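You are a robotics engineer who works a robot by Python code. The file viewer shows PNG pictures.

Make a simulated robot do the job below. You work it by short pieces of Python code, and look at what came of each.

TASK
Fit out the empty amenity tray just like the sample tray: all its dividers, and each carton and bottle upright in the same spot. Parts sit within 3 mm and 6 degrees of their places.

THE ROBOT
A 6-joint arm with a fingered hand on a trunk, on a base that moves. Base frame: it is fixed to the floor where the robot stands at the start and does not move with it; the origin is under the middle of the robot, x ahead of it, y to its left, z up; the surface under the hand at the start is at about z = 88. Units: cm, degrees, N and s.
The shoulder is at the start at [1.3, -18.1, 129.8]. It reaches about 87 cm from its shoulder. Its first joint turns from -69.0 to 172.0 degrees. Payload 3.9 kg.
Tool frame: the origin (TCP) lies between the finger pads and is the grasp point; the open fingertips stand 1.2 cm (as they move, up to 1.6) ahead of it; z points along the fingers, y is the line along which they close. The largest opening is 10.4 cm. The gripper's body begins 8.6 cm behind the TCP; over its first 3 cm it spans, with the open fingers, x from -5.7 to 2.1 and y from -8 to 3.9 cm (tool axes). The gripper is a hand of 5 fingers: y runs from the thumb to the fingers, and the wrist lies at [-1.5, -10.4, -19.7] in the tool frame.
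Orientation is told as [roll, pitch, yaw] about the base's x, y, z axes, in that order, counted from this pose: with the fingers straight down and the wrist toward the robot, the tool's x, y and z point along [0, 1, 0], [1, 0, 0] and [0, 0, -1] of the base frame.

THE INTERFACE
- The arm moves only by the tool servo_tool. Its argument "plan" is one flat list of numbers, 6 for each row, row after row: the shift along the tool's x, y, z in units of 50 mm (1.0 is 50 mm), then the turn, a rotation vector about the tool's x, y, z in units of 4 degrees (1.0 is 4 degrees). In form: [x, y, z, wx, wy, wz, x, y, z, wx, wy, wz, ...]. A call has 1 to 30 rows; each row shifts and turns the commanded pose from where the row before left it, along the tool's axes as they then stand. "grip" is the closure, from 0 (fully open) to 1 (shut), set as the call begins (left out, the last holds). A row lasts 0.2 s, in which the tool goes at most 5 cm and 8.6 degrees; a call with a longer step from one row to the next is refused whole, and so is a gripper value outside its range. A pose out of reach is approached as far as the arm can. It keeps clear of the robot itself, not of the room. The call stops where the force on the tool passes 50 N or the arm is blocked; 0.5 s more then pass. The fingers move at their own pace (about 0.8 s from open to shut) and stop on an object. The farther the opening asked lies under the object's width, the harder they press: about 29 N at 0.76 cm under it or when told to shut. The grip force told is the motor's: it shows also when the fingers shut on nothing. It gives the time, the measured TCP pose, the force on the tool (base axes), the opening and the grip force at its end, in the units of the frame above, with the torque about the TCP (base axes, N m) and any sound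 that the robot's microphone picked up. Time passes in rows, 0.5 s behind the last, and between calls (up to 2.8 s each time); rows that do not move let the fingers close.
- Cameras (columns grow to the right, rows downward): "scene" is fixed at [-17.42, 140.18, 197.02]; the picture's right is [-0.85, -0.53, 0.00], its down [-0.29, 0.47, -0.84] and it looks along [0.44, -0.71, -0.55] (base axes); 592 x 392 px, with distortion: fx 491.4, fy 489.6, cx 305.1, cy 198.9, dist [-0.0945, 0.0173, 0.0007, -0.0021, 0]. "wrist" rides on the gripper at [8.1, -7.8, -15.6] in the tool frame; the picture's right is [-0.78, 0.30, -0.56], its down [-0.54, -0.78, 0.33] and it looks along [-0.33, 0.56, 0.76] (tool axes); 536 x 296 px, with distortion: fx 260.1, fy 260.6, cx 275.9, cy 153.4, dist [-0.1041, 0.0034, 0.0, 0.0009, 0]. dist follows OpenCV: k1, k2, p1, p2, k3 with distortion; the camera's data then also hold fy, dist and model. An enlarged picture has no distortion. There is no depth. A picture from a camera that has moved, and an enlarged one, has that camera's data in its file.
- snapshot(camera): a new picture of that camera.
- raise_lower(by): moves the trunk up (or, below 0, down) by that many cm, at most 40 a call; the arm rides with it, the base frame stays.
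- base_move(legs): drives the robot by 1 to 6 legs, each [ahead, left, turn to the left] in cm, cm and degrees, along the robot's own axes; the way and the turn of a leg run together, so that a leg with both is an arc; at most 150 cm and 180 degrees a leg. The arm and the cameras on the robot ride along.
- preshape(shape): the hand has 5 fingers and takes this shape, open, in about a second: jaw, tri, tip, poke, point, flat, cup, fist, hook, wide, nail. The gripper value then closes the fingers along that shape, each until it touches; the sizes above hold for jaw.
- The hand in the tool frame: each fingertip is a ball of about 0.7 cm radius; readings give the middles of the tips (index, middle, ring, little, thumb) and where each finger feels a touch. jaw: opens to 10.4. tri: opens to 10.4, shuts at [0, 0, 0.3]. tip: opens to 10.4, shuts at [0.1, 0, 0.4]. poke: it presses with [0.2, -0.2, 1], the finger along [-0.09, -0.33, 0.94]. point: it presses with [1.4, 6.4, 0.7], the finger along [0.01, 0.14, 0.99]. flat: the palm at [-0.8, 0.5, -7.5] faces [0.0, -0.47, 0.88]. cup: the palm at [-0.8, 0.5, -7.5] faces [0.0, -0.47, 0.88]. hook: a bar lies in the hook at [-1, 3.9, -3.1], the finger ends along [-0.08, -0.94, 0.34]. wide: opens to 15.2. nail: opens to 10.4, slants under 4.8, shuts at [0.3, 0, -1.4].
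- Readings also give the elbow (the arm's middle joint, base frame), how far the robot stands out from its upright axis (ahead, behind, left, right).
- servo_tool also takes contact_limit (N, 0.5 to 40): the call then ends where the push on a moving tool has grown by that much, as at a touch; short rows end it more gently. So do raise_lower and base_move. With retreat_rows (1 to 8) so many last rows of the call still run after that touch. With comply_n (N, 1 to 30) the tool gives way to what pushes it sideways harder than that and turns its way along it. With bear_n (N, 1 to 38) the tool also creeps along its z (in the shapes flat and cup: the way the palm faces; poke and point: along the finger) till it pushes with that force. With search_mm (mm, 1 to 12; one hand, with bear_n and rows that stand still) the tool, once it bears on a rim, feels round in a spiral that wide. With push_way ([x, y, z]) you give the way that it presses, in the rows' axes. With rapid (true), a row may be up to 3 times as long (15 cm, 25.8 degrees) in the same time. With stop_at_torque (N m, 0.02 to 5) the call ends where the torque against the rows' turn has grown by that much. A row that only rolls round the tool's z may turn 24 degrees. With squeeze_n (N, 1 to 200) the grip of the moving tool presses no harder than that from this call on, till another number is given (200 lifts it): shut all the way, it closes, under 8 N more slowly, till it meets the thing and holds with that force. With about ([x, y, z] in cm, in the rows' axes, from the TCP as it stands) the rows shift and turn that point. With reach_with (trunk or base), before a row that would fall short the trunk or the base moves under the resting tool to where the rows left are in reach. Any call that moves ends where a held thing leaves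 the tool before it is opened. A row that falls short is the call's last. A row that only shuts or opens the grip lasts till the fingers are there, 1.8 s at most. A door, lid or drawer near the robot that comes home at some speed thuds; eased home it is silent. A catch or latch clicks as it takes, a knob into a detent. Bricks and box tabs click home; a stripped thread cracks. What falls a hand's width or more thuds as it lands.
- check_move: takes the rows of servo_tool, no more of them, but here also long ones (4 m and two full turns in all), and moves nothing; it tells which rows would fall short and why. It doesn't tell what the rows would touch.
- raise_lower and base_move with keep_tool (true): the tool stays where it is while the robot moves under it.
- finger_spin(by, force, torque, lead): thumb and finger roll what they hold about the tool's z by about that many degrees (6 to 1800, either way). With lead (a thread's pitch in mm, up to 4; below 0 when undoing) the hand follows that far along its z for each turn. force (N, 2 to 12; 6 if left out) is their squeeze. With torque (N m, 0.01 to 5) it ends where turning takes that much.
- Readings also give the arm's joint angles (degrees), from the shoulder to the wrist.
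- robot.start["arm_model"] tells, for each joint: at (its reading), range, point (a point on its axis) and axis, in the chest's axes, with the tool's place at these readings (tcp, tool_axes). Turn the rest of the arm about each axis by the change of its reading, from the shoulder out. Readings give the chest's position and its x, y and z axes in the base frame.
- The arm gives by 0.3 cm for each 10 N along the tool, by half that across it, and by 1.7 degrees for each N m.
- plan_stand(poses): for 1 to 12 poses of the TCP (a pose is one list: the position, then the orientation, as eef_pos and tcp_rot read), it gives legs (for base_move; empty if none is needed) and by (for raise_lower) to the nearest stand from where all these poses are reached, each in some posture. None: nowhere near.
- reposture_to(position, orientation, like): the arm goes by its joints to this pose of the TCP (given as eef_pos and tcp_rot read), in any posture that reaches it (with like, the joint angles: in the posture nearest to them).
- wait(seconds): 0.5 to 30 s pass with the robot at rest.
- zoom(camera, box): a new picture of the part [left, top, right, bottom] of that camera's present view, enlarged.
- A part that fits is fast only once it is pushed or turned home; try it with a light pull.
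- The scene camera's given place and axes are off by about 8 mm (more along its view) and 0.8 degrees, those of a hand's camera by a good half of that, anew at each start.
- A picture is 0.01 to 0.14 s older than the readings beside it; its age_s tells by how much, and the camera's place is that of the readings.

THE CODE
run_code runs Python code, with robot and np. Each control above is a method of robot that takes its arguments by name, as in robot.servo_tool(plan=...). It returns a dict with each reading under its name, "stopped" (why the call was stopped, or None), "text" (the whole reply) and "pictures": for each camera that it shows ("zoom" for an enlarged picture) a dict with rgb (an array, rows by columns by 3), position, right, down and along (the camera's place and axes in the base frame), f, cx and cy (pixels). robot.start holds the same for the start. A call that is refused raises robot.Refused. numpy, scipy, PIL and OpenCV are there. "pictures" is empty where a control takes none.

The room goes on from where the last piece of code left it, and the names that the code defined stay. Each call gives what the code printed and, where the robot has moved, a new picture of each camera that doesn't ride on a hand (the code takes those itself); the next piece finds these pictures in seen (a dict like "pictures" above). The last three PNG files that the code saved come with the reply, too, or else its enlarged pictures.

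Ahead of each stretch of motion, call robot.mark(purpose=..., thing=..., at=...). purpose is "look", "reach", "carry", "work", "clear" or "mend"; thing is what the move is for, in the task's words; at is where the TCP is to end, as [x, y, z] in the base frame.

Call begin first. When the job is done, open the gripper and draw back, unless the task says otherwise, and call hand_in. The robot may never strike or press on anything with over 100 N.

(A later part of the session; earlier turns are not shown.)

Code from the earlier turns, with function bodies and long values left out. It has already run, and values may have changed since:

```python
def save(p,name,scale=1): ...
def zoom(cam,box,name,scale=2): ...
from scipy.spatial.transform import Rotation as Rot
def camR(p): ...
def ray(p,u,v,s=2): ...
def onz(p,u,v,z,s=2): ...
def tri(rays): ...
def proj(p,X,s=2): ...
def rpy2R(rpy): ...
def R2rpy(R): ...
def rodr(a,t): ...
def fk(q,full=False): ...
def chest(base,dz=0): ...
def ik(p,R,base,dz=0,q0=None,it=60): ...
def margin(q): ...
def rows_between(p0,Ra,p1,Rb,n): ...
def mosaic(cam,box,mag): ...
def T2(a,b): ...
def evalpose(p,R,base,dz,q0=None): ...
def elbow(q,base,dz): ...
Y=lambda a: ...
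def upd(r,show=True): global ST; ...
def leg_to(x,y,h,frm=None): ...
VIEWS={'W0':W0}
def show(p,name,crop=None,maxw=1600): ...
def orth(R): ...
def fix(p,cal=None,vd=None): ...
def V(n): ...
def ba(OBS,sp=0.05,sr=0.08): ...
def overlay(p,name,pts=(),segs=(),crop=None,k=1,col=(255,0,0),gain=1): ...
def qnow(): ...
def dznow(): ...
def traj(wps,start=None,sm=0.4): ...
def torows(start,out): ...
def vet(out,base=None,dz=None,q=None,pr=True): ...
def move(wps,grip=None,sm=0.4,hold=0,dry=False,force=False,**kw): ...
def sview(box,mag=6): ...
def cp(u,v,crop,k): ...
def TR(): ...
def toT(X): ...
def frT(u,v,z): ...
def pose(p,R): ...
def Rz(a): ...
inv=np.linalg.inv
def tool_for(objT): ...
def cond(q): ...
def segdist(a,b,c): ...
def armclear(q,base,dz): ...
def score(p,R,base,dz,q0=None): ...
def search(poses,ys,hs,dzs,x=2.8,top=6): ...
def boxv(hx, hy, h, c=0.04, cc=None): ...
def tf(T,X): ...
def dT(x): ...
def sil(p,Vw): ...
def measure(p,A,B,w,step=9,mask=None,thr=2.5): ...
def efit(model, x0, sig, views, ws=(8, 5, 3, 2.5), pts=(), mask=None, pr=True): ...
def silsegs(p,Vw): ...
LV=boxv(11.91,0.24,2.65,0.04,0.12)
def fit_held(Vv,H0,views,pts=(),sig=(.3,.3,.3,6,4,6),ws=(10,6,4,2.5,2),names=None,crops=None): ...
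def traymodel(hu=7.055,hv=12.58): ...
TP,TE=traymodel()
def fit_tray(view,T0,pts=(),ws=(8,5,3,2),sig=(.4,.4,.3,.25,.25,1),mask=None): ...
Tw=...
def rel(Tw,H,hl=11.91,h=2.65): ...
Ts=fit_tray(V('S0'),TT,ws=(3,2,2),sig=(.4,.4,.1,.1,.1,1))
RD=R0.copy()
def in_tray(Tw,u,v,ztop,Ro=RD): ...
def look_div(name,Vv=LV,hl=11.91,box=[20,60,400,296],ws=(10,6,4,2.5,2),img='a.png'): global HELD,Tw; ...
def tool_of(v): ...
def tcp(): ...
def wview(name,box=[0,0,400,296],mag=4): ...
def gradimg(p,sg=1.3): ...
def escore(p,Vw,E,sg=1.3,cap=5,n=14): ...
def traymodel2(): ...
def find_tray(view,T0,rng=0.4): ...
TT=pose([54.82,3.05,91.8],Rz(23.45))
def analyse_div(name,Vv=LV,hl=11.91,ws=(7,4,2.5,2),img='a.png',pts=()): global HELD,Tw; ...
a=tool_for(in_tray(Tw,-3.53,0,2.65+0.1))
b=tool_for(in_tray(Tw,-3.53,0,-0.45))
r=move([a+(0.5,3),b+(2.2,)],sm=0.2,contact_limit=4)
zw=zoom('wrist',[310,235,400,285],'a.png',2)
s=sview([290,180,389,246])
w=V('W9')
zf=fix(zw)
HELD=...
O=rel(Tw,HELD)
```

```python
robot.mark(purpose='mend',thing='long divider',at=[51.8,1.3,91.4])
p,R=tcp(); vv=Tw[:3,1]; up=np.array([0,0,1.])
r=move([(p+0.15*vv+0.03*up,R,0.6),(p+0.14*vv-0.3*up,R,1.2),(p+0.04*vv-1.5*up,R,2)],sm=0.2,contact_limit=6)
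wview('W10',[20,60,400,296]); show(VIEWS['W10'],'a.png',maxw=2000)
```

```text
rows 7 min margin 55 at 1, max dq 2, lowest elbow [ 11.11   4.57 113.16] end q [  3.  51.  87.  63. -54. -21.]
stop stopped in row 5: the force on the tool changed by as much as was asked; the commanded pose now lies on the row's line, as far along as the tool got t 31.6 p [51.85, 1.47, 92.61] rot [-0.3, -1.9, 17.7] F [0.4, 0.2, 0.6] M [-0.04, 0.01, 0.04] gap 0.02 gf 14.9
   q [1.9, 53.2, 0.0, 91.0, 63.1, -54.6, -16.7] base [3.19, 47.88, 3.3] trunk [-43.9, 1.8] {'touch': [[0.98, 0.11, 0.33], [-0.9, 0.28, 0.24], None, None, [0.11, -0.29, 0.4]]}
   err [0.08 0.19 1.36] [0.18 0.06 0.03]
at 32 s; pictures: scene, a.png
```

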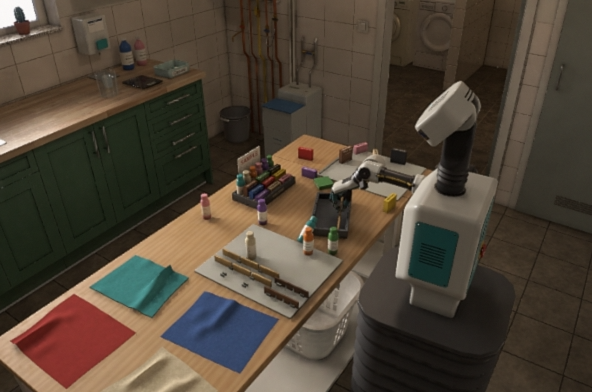

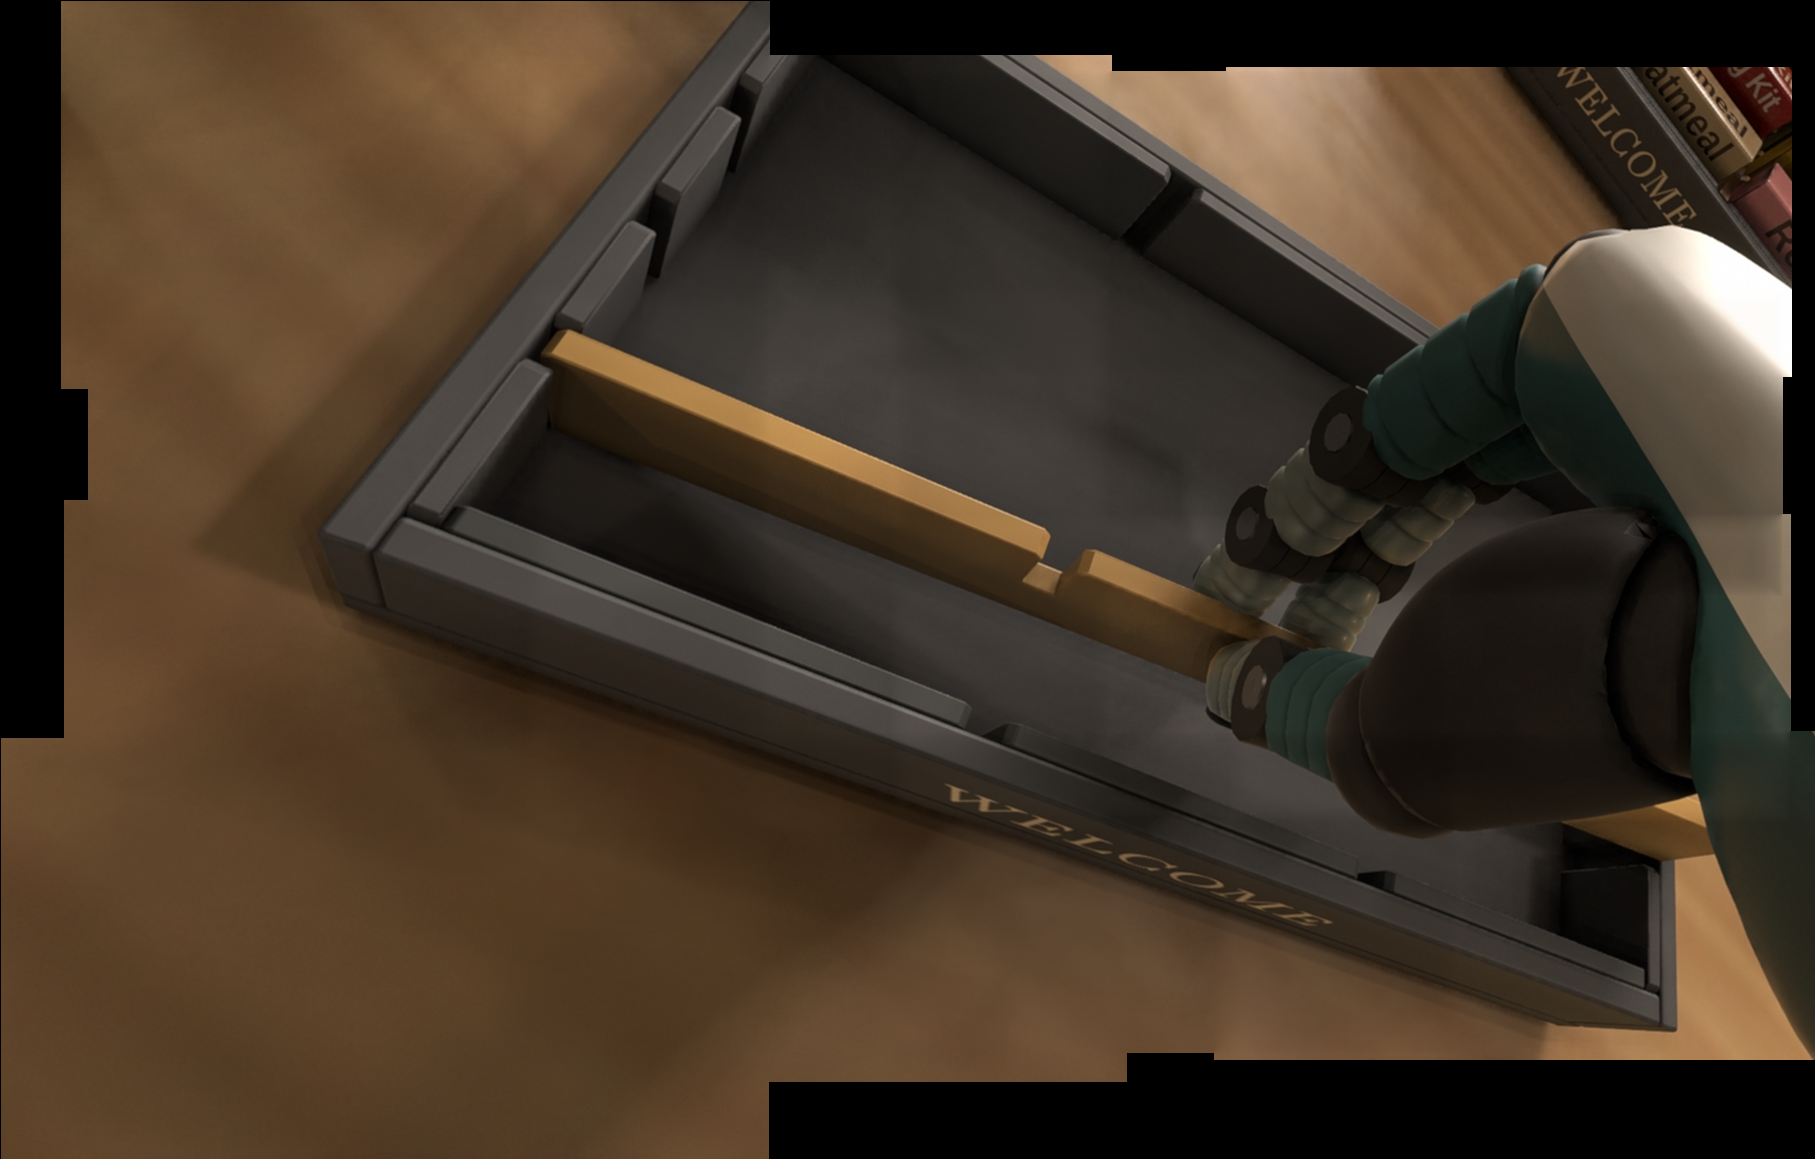

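```python
def tray_scene():
    s=sview([290,180,389,246]); x=efit(lambda x:(tf(Ts0@dT(x),TP),TE),np.zeros(6),(.3,.3,.001,.001,.001,1),[s],ws=(4,2.5,2),pr=False); print('tray moved by (u,v,yaw)',x[[0,1,5]].round(3)); return s
Ts0=Ts.copy()
s=tray_scene()
w=V('W10'); Tw=find_tray(w,TT); zw=zoom('wrist',[310,235,400,285],'c.png',2); zw['cam']='wrist'; zf=fix(zw)
HELD=fit_held(LV,HELD,[w,zf],pts=[(w,[11.8,0,0],(561,343)),(w,[4.37,0,0],(1046,539)),(w,[3.5,0,0],(1091,560))],ws=(4,3,2))
O=rel(Tw,HELD); print('top +end',tf(O,[11.91,0,0.12]))
zl=zoom('wrist',[90,100,180,150],'b.png',2)
```

```text
tray moved by (u,v,yaw) [ 0.    0.03 -0.07]
tray 2.97 [54.93  2.86 91.8 ] [ 0.01  0.02 23.38]
fit [(58, 0.23, 0.9), (6, 0.45, 0.83)] [4.9, 3.8, 1.4]
held [ 0.22  0.2  -0.02] [ 2.33 -4.93 -6.26]
in tray: +end bottom [-3.45 11.62 -2.82]  -end bottom [ -3.24 -12.09  -0.56]  top mid [-3.32  0.02  0.95] axis down [-0.01 -0.1  -0.99]
top +end [-3.42 11.86 -0.3 ]
at 32 s; pictures: c.png, b.png
```

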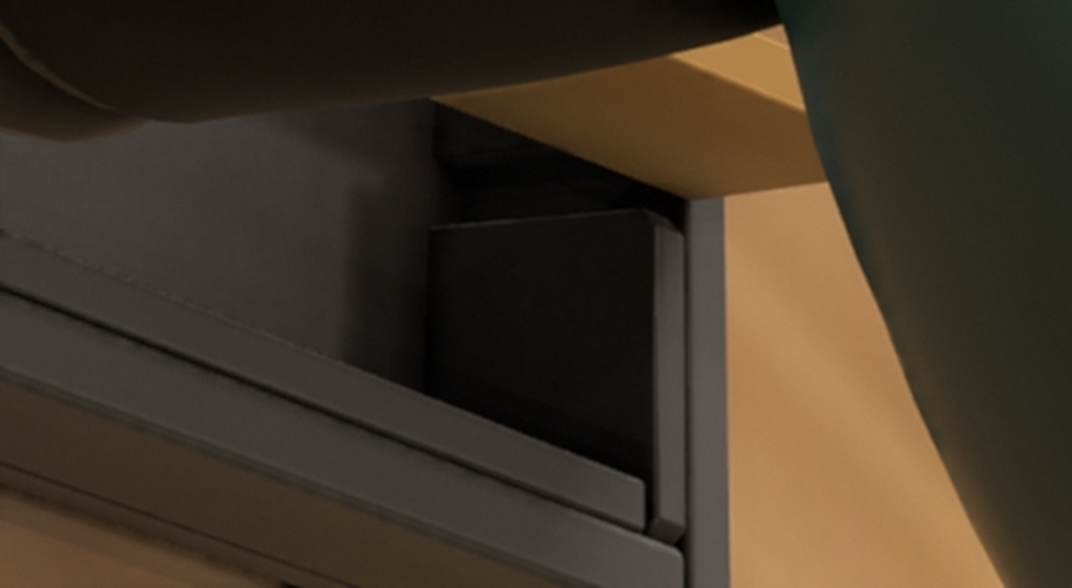

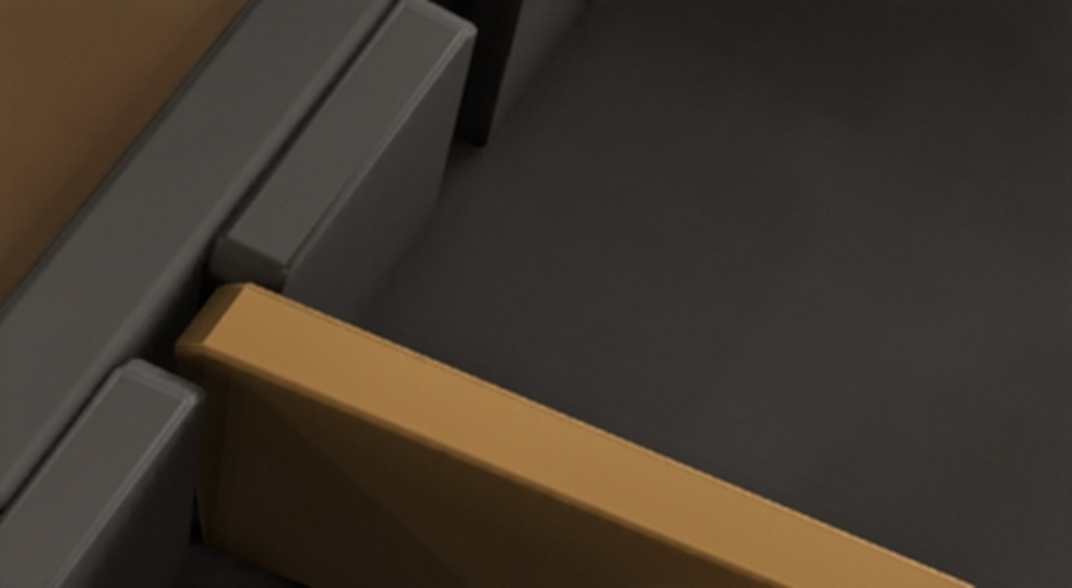

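```python
def boxv(hx,hy,h,c=0.04,cc=None):
    cc=c if cc is None else cc; v=[]
    for sx in(-1,1):
        for sy in(-1,1):
            for z,sz,k in((0,1,cc),(h,-1,c)):
                v+=[[sx*(hx-k),sy*(hy-c),z],[sx*hx,sy*(hy-c),z+sz*k],[sx*(hx-k),sy*hy,z+sz*c],[sx*(hx-c),sy*hy,z+sz*k]]
    return np.array(v,float)
LV=boxv(11.9,0.24,2.67,0.04,0.12)
HELD=fit_held(LV,pose([0.29,0,-0.42],Rot.from_rotvec([1.55,-6,-5.8],degrees=True).as_matrix()),[w,zf],sig=(.1,.1,.08,2,1,1),pts=[(w,[11.8,0,0],(561,343)),(zf,[-11.88,-.22,2.65],(347,99))],ws=(3,2,2))
O=rel(Tw,HELD); print('top +end',tf(O,[11.91,0,0.12]))
tilt=1.6
Rt=Rot.from_rotvec([-tilt,0,0],degrees=True).as_matrix()@RD
G=pose([0,0,0],Rt); G[:3,3]=np.array([-3.53,-11.87,0.22])-Rt@np.array([-11.9,0,2.67]); print(tf(G,[11.9,0,2.67]))
r=move([tool_for(Tw@G)+(2,8)],sm=0.2,contact_limit=6)
wview('W11',[20,60,400,296]); O=analyse_div('W11')
zw=zoom('wrist',[310,235,400,285],'c.png',2)
```

```text
fit [(60, 0.11, 0.93), (15, 0.06, 0.93)] [2.3, 1.6]
held [ 0.27  0.03 -0.39] [ 1.49 -6.26 -5.74]
in tray: +end bottom [-3.47 11.6  -2.73]  -end bottom [ -3.5  -12.05   0.1 ]  top mid [-3.49  0.09  1.32] axis down [ 0.   -0.12 -0.99]
top +end [-3.48 11.9  -0.22]
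[-3.53 11.92 -0.44]
rows 5 min margin 55 at 0, max dq 2, lowest elbow [ 10.98   3.73 114.2 ] end q [  5.  55.  86.  72. -58. -20.]
stop None t 33.5 p [51.69, 1.53, 93.81] rot [4.9, -1.2, 17.7] F [0.1, -0.1, -0.6] M [-0.07, -0.02, 0.02] gap 0.02 gf 15.0
   q [4.8, 54.6, 0.0, 88.4, 70.1, -58.3, -18.0] base [3.19, 47.88, 3.3] trunk [-43.9, 1.8] {'touch': [[1.02, 0.14, 0.38], [-1.01, 0.28, 0.43], None, None, [0.15, -0.34, 0.4]]}
   err [-0.01  0.21 -0.14] [0.12 0.15 0.09]
tray 3.01 [54.95  2.85 91.78] [ 0.04 -0.03 23.35]
fit [(65, 0.1, 0.95)] []
held [ 0.29  0.03 -0.36] [ 2.67 -5.03 -5.49]
in tray: +end bottom [-3.5  12.08 -0.26]  -end bottom [ -3.57 -11.74  -0.17]  top mid [-3.47  0.18  2.43] axis down [-0.02 -0.   -1.  ]
at 34 s; pictures: scene, a.png, c.png
```

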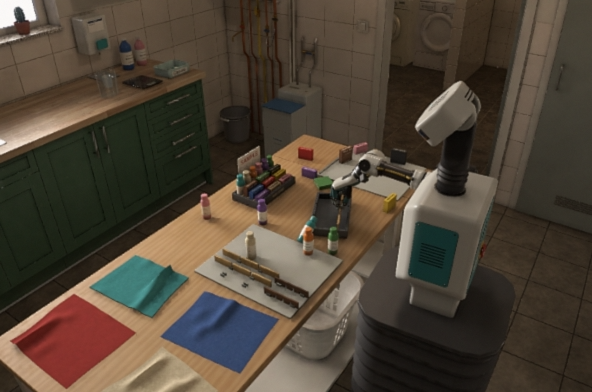

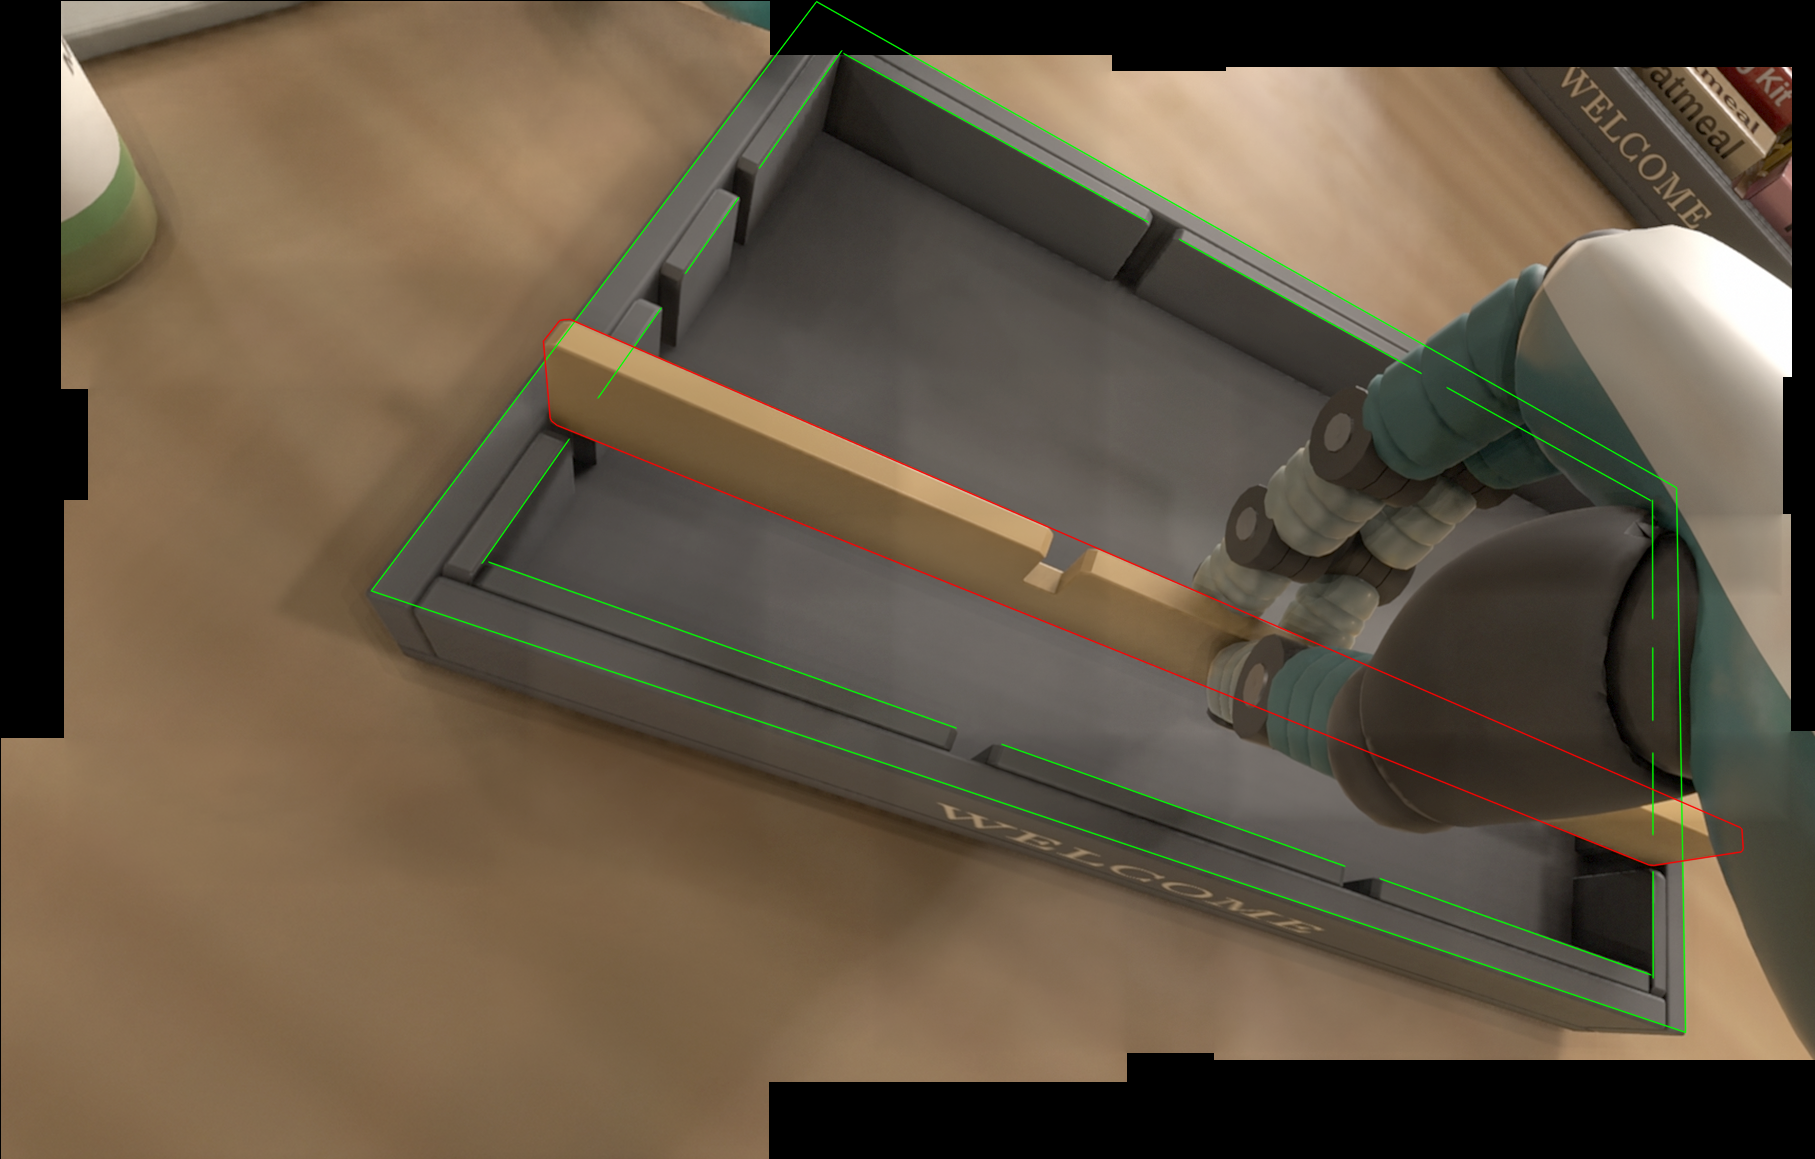

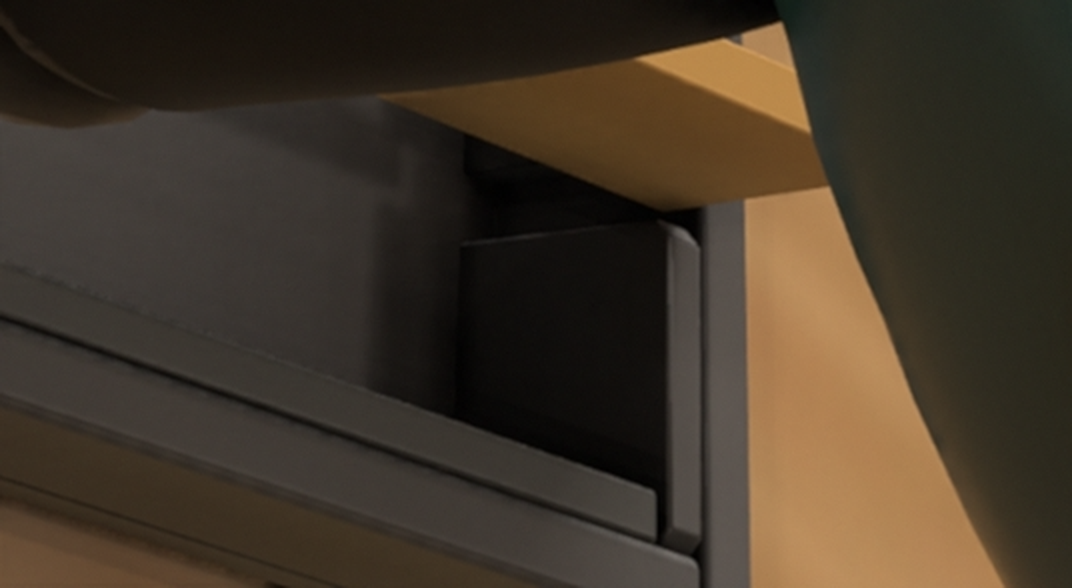

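```python
p,R=tcp(); vv=Tw[:3,1]
r=move([(p-0.2*vv+0.02*up,R,0.6),(p-0.2*vv-0.7*up,R,1.5)],sm=0.2,contact_limit=5)
wview('W12',[20,60,400,296]); O=analyse_div('W12')
zw=zoom('wrist',[310,235,400,285],'c.png',2)
```

```text
rows 6 min margin 56 at 2, max dq 3, lowest elbow [ 12.17   3.81 114.47] end q [  6.  53.  84.  71. -59. -22.]
stop None t 35.1 p [51.85, 1.23, 93.22] rot [5.0, -1.1, 17.4] F [-0.4, -0.1, 0.2] M [0.05, -0.01, 0.0] gap 0.02 gf 14.4
   q [5.6, 53.6, 0.0, 86.8, 69.9, -58.6, -19.3] base [3.19, 47.88, 3.3] trunk [-43.9, 1.8] {'touch': [[1.05, 0.09, 0.35], [-0.82, 0.34, 0.38], None, None, [0.04, -0.32, 0.41]]}
   err [0.02 0.03 0.1 ] [ 0.15  0.08 -0.18]
tray 2.83 [54.93  2.92 91.71] [ 0.04 -0.03 23.38]
fit [(32, 0.55, 0.62)] []
held [ 0.33  0.   -0.47] [ 2.43 -5.3  -5.44]
in tray: +end bottom [-3.45 11.92 -0.71]  -end bottom [ -3.56 -11.89  -0.55]  top mid [-3.45  0.03  2.02] axis down [-0.02 -0.01 -1.  ]
at 35 s; pictures: scene, a.png, c.png
```

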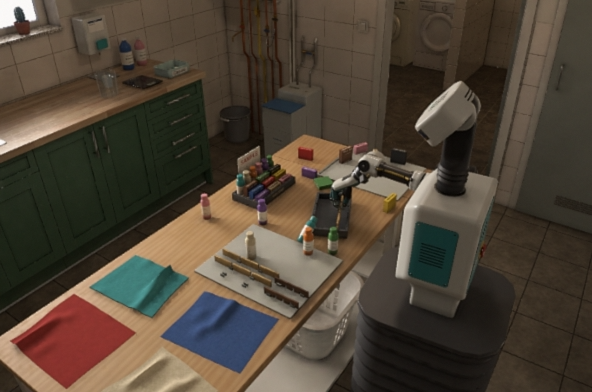

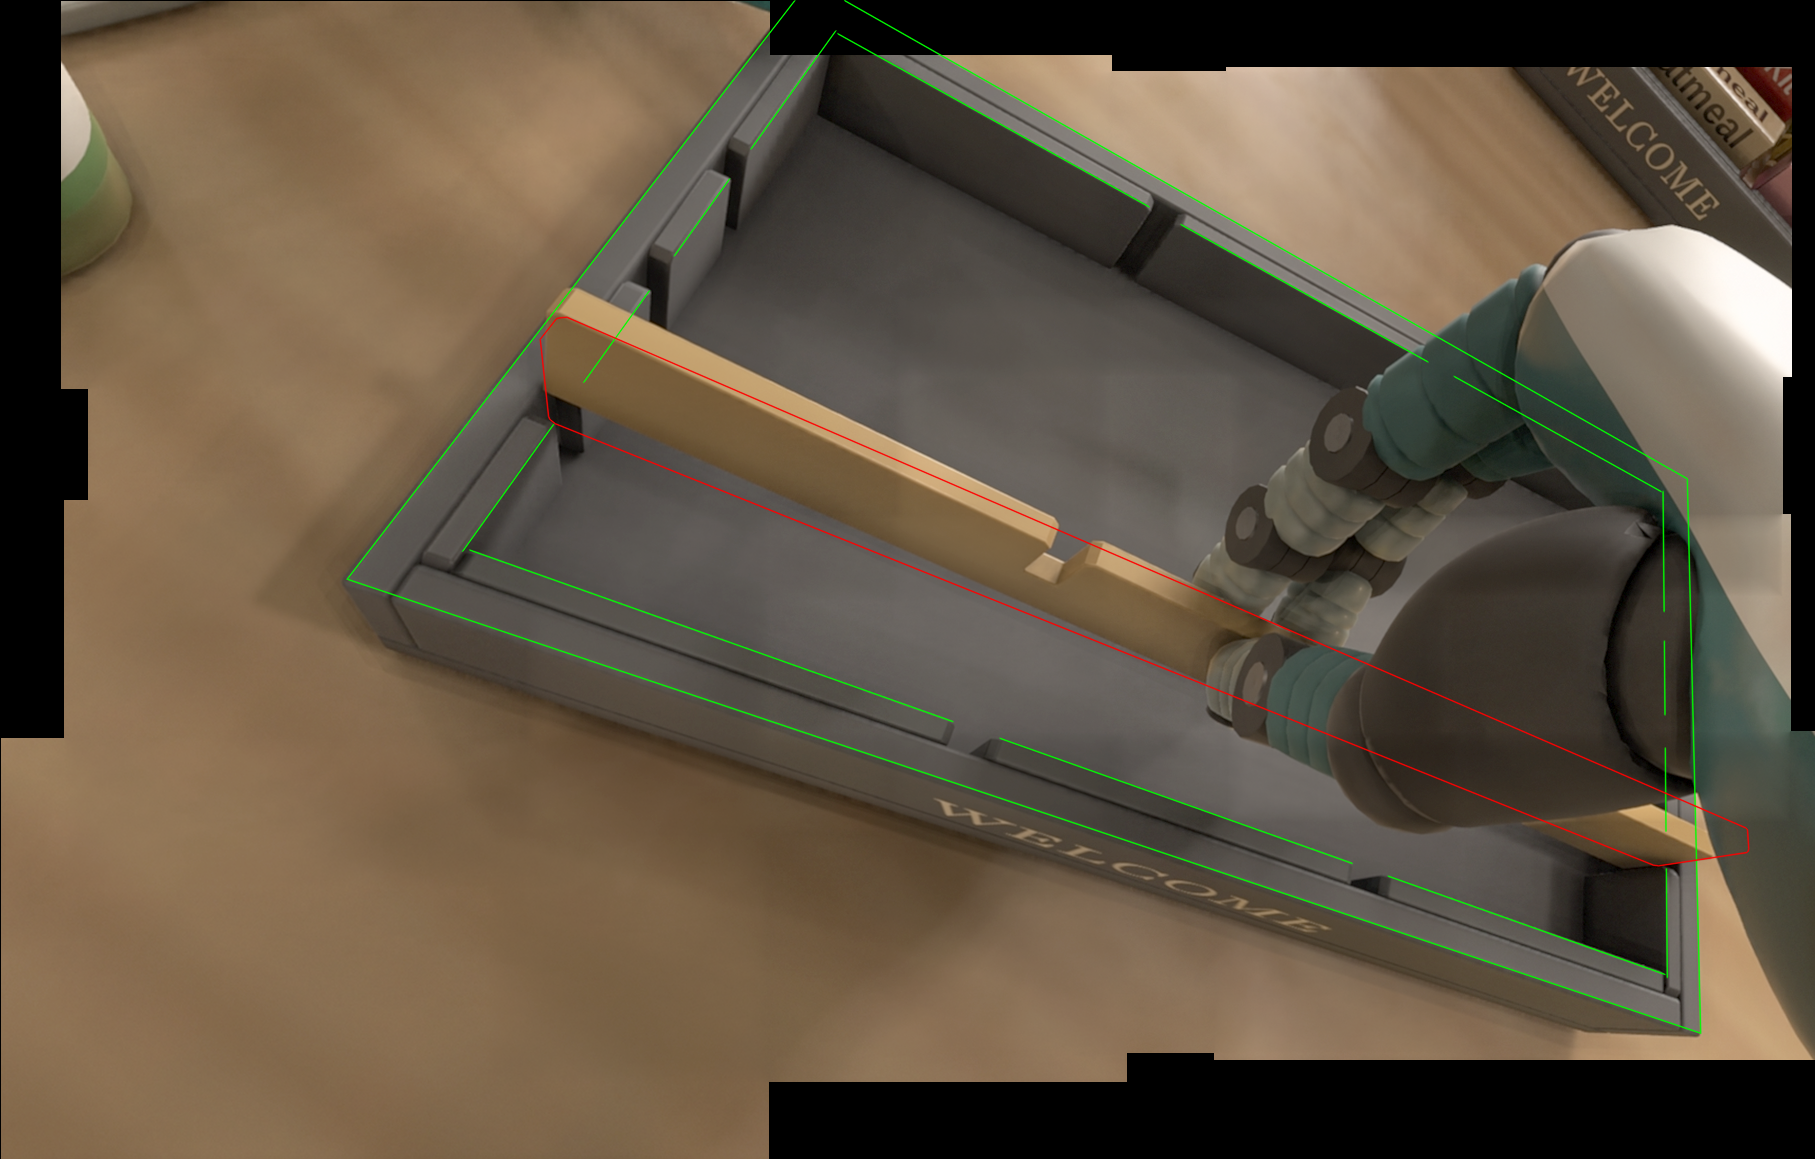

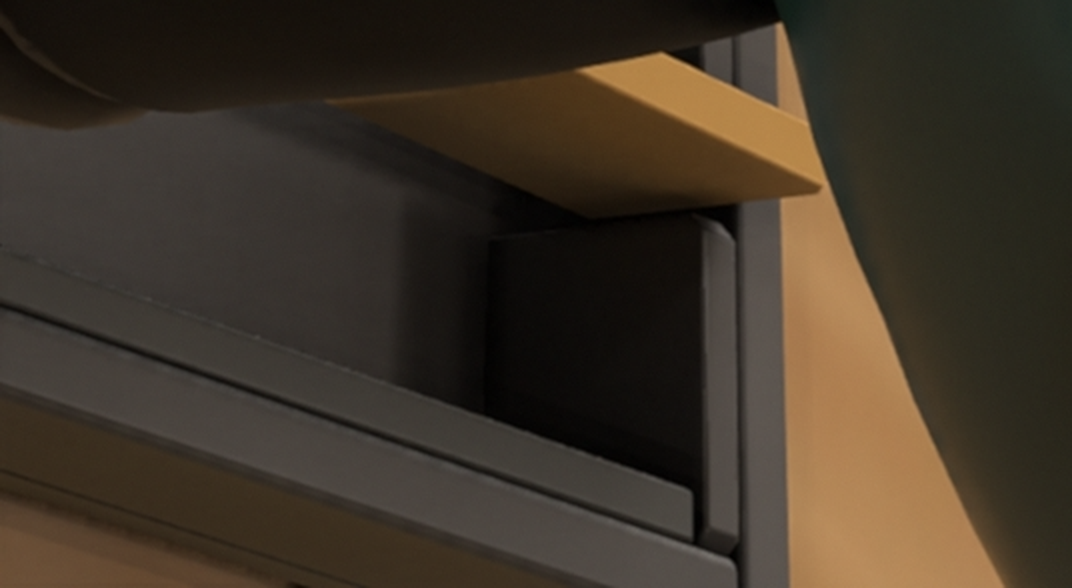

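```python
w=V('W12'); zw['cam']='wrist'; zf=fix(zw)
zl=zoom('wrist',[90,100,180,150],'c.png',2); zl['cam']='wrist'; zl=fix(zl)
s=tray_scene()
HELD=fit_held(LV,pose([0.25,0,-0.40],Rot.from_rotvec([2,0,-5.5],degrees=True).as_matrix()),[w,zf,zl],sig=(.1,.1,.08,2,2,1),pts=[(w,[11.8,0,0],(569,300)),(zf,[-11.88,-.22,2.65],(297,108)),(zf,[-11.88,-.22,0.1],(411,94)),(w,[11.88,-.22,2.65],(543,390))],ws=(3,2,2))
O=rel(Tw,HELD)
Ow=pose(*tcp())@HELD
overlay(zl,'b.png',segs=silsegs(zl,tf(Ow,LV))+[(tf(Tw,[-6.5,12.0,0]),tf(Tw,[6.5,12.0,0]),(0,255,0))]+[(tf(Tw,[u,12.0,0]),tf(Tw,[u,11.63,0]),(0,255,255)) for u in(-3.95,-3.13)],gain=1.8,k=2.5)
overlay(s,'a.png',segs=silsegs(s,tf(Ts@O,LV)),gain=1.6,k=4,crop=(180,30,400,340))
```

```text
tray moved by (u,v,yaw) [ 0.    0.02 -0.06]
fit [(70, 0.18, 0.9), (21, 0.29, 0.95), (23, 0.23, 0.87)] [7.1, 3.5, 4.1, 0.9]
held [ 0.28  0.02 -0.45] [ 1.89 -1.31 -5.13]
in tray: +end bottom [-3.33 12.03  0.1 ]  -end bottom [ -3.58 -11.74  -1.39]  top mid [-3.44 -0.02  2.  ] axis down [-0.01  0.06 -1.  ]
at 35 s; pictures: c.png, b.png, a.png
```

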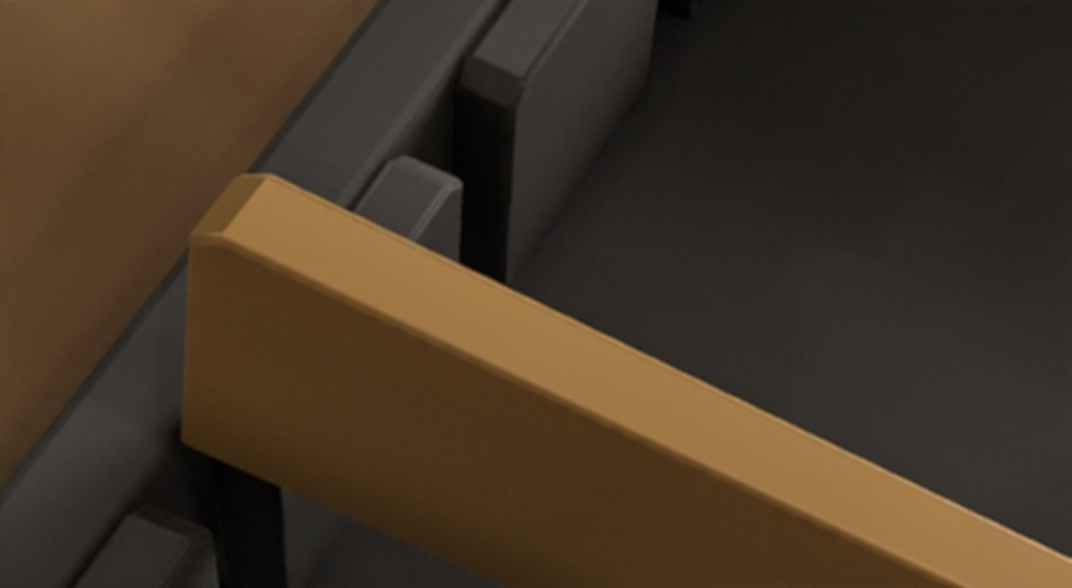

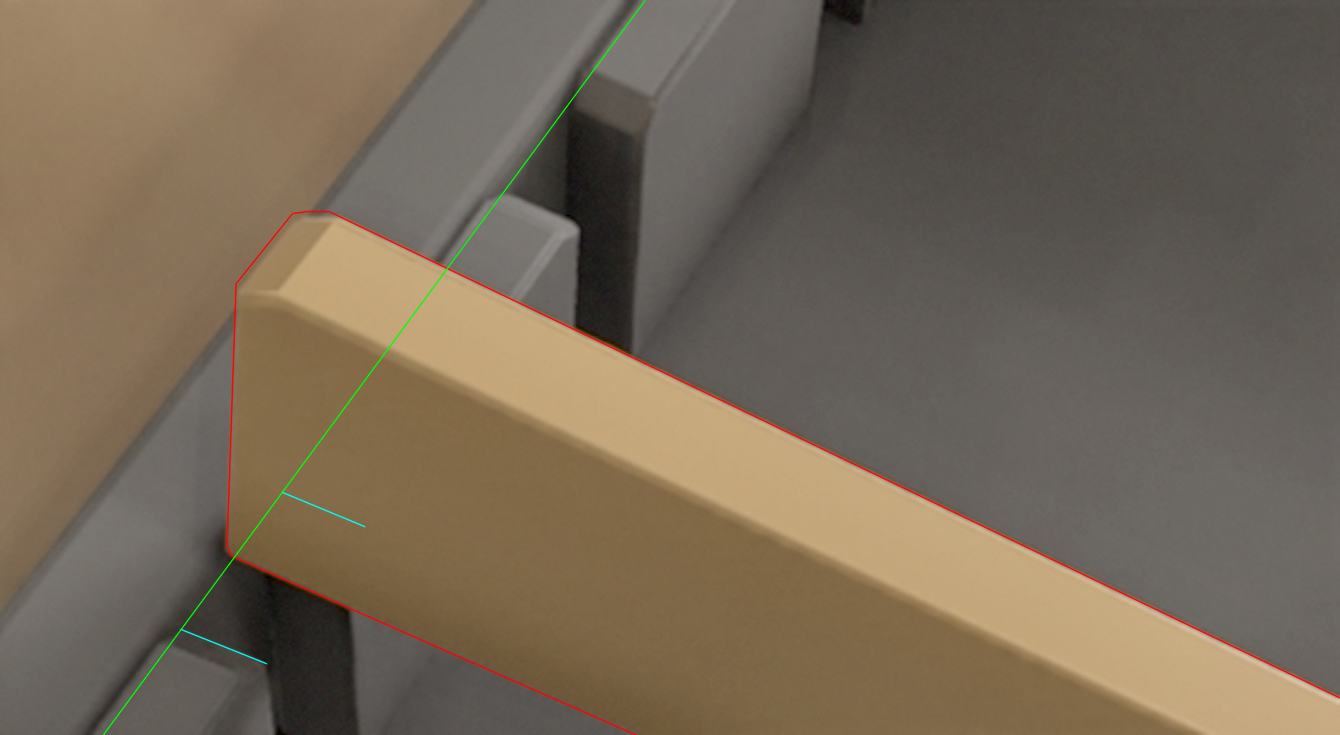

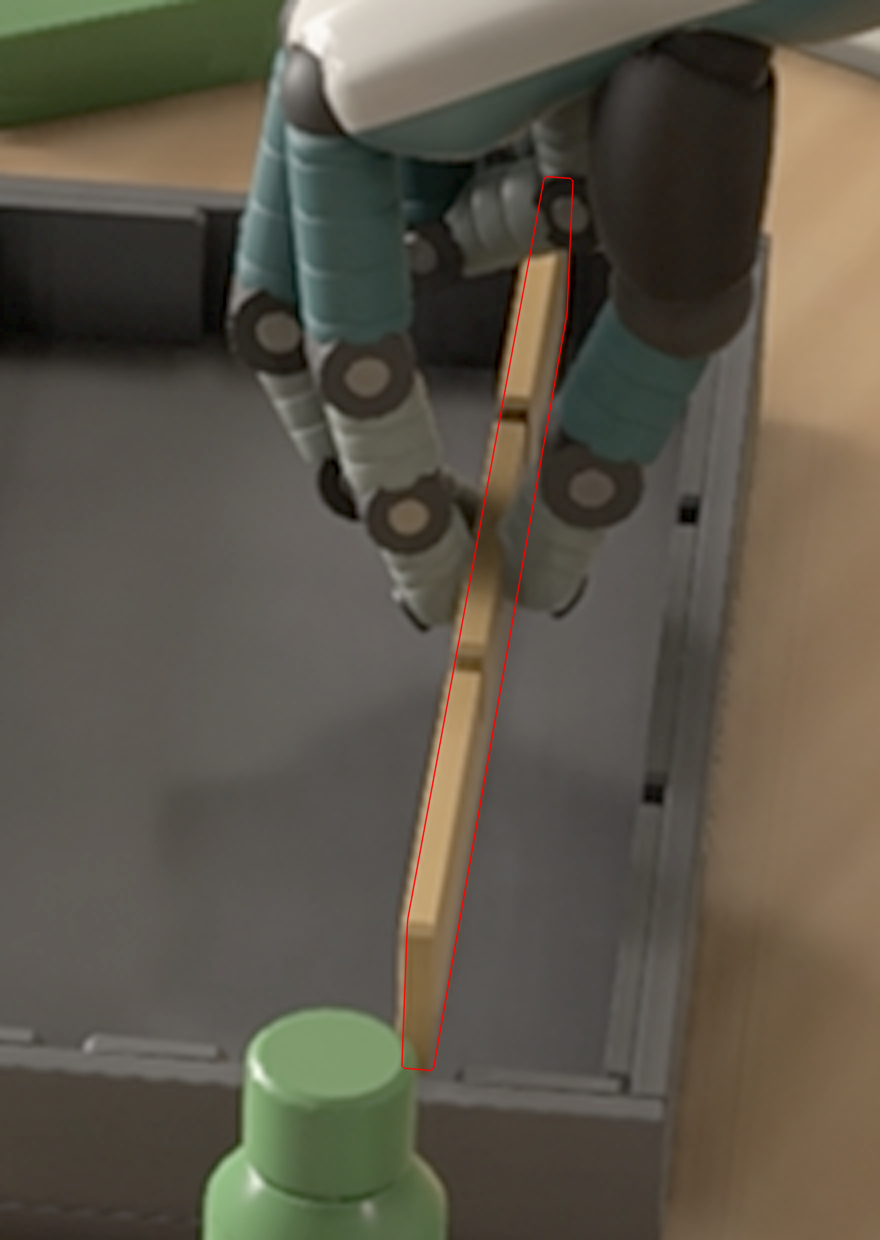

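```python
p,R=tcp(); uu=Tw[:3,0]; R2=Rz(0.62)@R; d=-0.14*uu-0.11*vv
r=move([(p+d+0.05*up,R2,0.5,2),(p+d-0.5*up,R2,1.5)],sm=0.2,contact_limit=5)
wview('W13',[20,60,400,296]); show(VIEWS['W13'],'a.png',maxw=2000)
zl=zoom('wrist',[90,100,180,150],'c.png',2)
```

```text
rows 5 min margin 56 at 2, max dq 2, lowest elbow [ 12.31   3.96 114.32] end q [  7.  53.  83.  71. -59. -23.]
stop None t 36.4 p [51.72, 1.3, 92.68] rot [5.1, -1.2, 18.0] F [-1.0, 0.3, 0.7] M [-0.02, 0.02, 0.0] gap 0.02 gf 15.0
   q [5.9, 53.1, 0.0, 85.9, 70.2, -58.7, -20.8] base [3.19, 47.88, 3.3] trunk [-43.9, 1.8] {'touch': [[1.04, 0.04, 0.43], [-0.78, 0.38, 0.35], None, None, [0.17, -0.28, 0.43]]}
   err [-0.04  0.15 -0.05] [ 0.14 -0.05 -0.18]
at 36 s; pictures: scene, a.png, c.png
```

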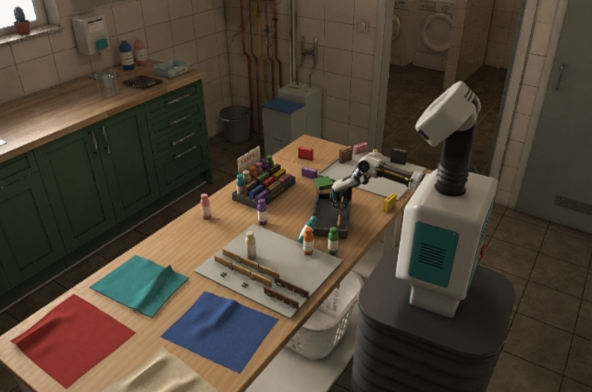

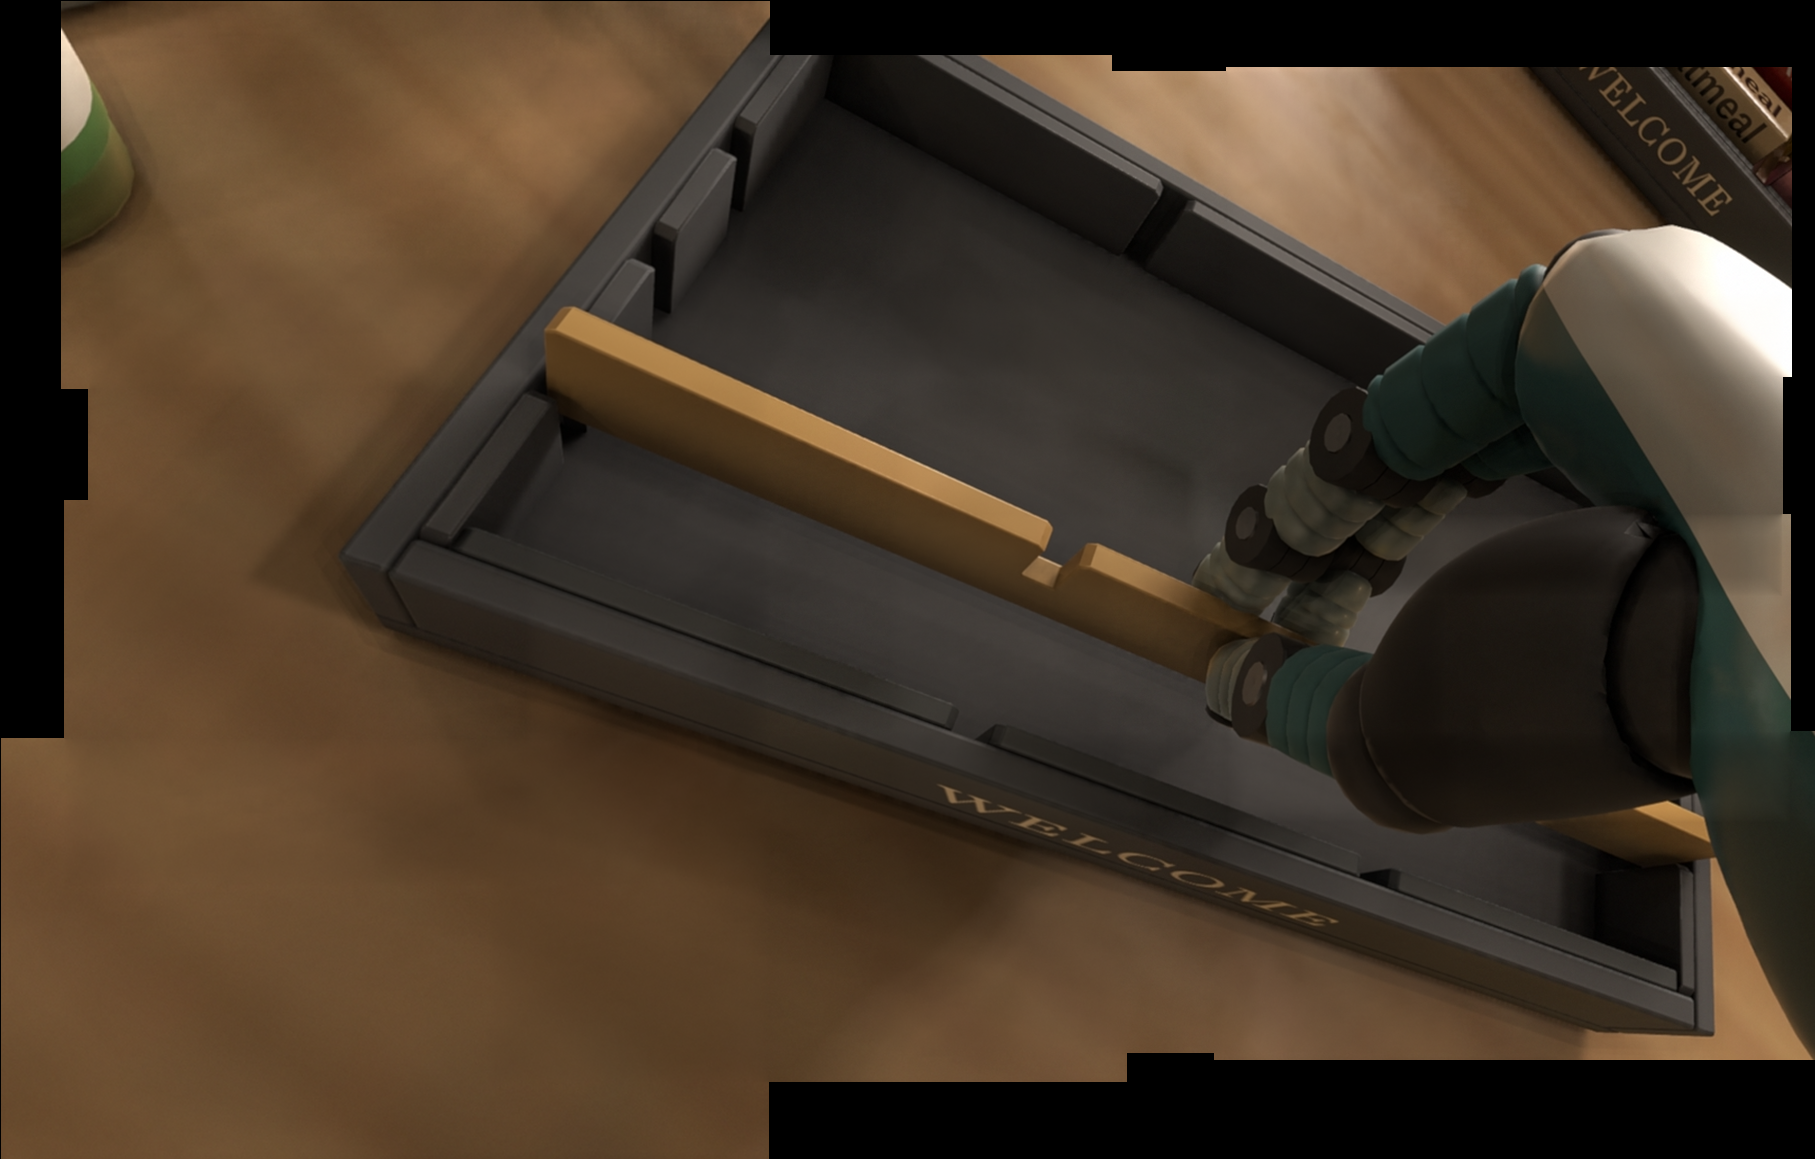

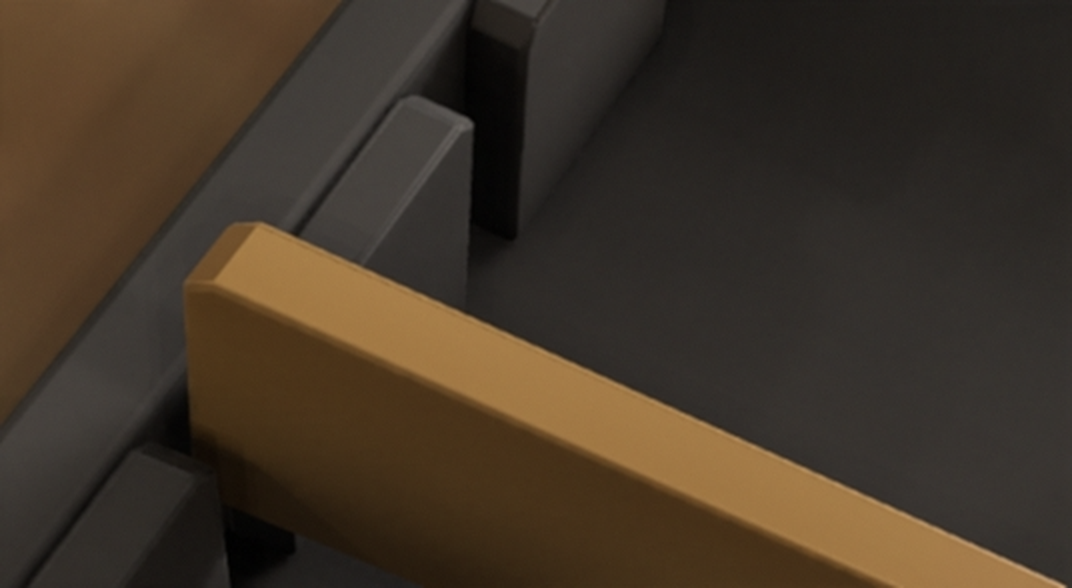

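```python
robot.mark(purpose='work',thing='long divider',at=[51.75,1.3,91.2])
p,R=tcp()
r=move([(p-1.65*up,R,1.8)],sm=0.2,contact_limit=5)
wview('W14',[20,60,400,296]); show(VIEWS['W14'],'a.png',maxw=2000)
s=tray_scene(); overlay(s,'b.png',gain=1.6,k=3,crop=(100,30,400,360))
```

```text
rows 6 min margin 56 at 0, max dq 2, lowest elbow [ 12.53   4.73 113.39] end q [  7.  51.  81.  70. -58. -25.]
stop stopped in row 6: the force on the tool changed by as much as was asked; the commanded pose now lies on the row's line, as far along as the tool got t 38.3 p [51.74, 1.34, 91.44] rot [5.1, -1.2, 18.0] F [-1.5, 0.9, 1.5] M [-0.01, -0.04, 0.01] gap 0.02 gf 15.0
   q [6.3, 51.3, 0.0, 84.2, 69.2, -58.3, -22.4] base [3.19, 47.88, 3.3] trunk [-43.9, 1.8] {'touch': [[1.03, 0.1, 0.42], [-0.87, 0.23, 0.29], None, None, [0.17, -0.5, 0.37]]}
   err [ 0.01 -0.    0.39] [-0.   -0.06 -0.02]
tray moved by (u,v,yaw) [ 0.    0.03 -0.05]
at 38 s; pictures: scene, a.png, b.png
```

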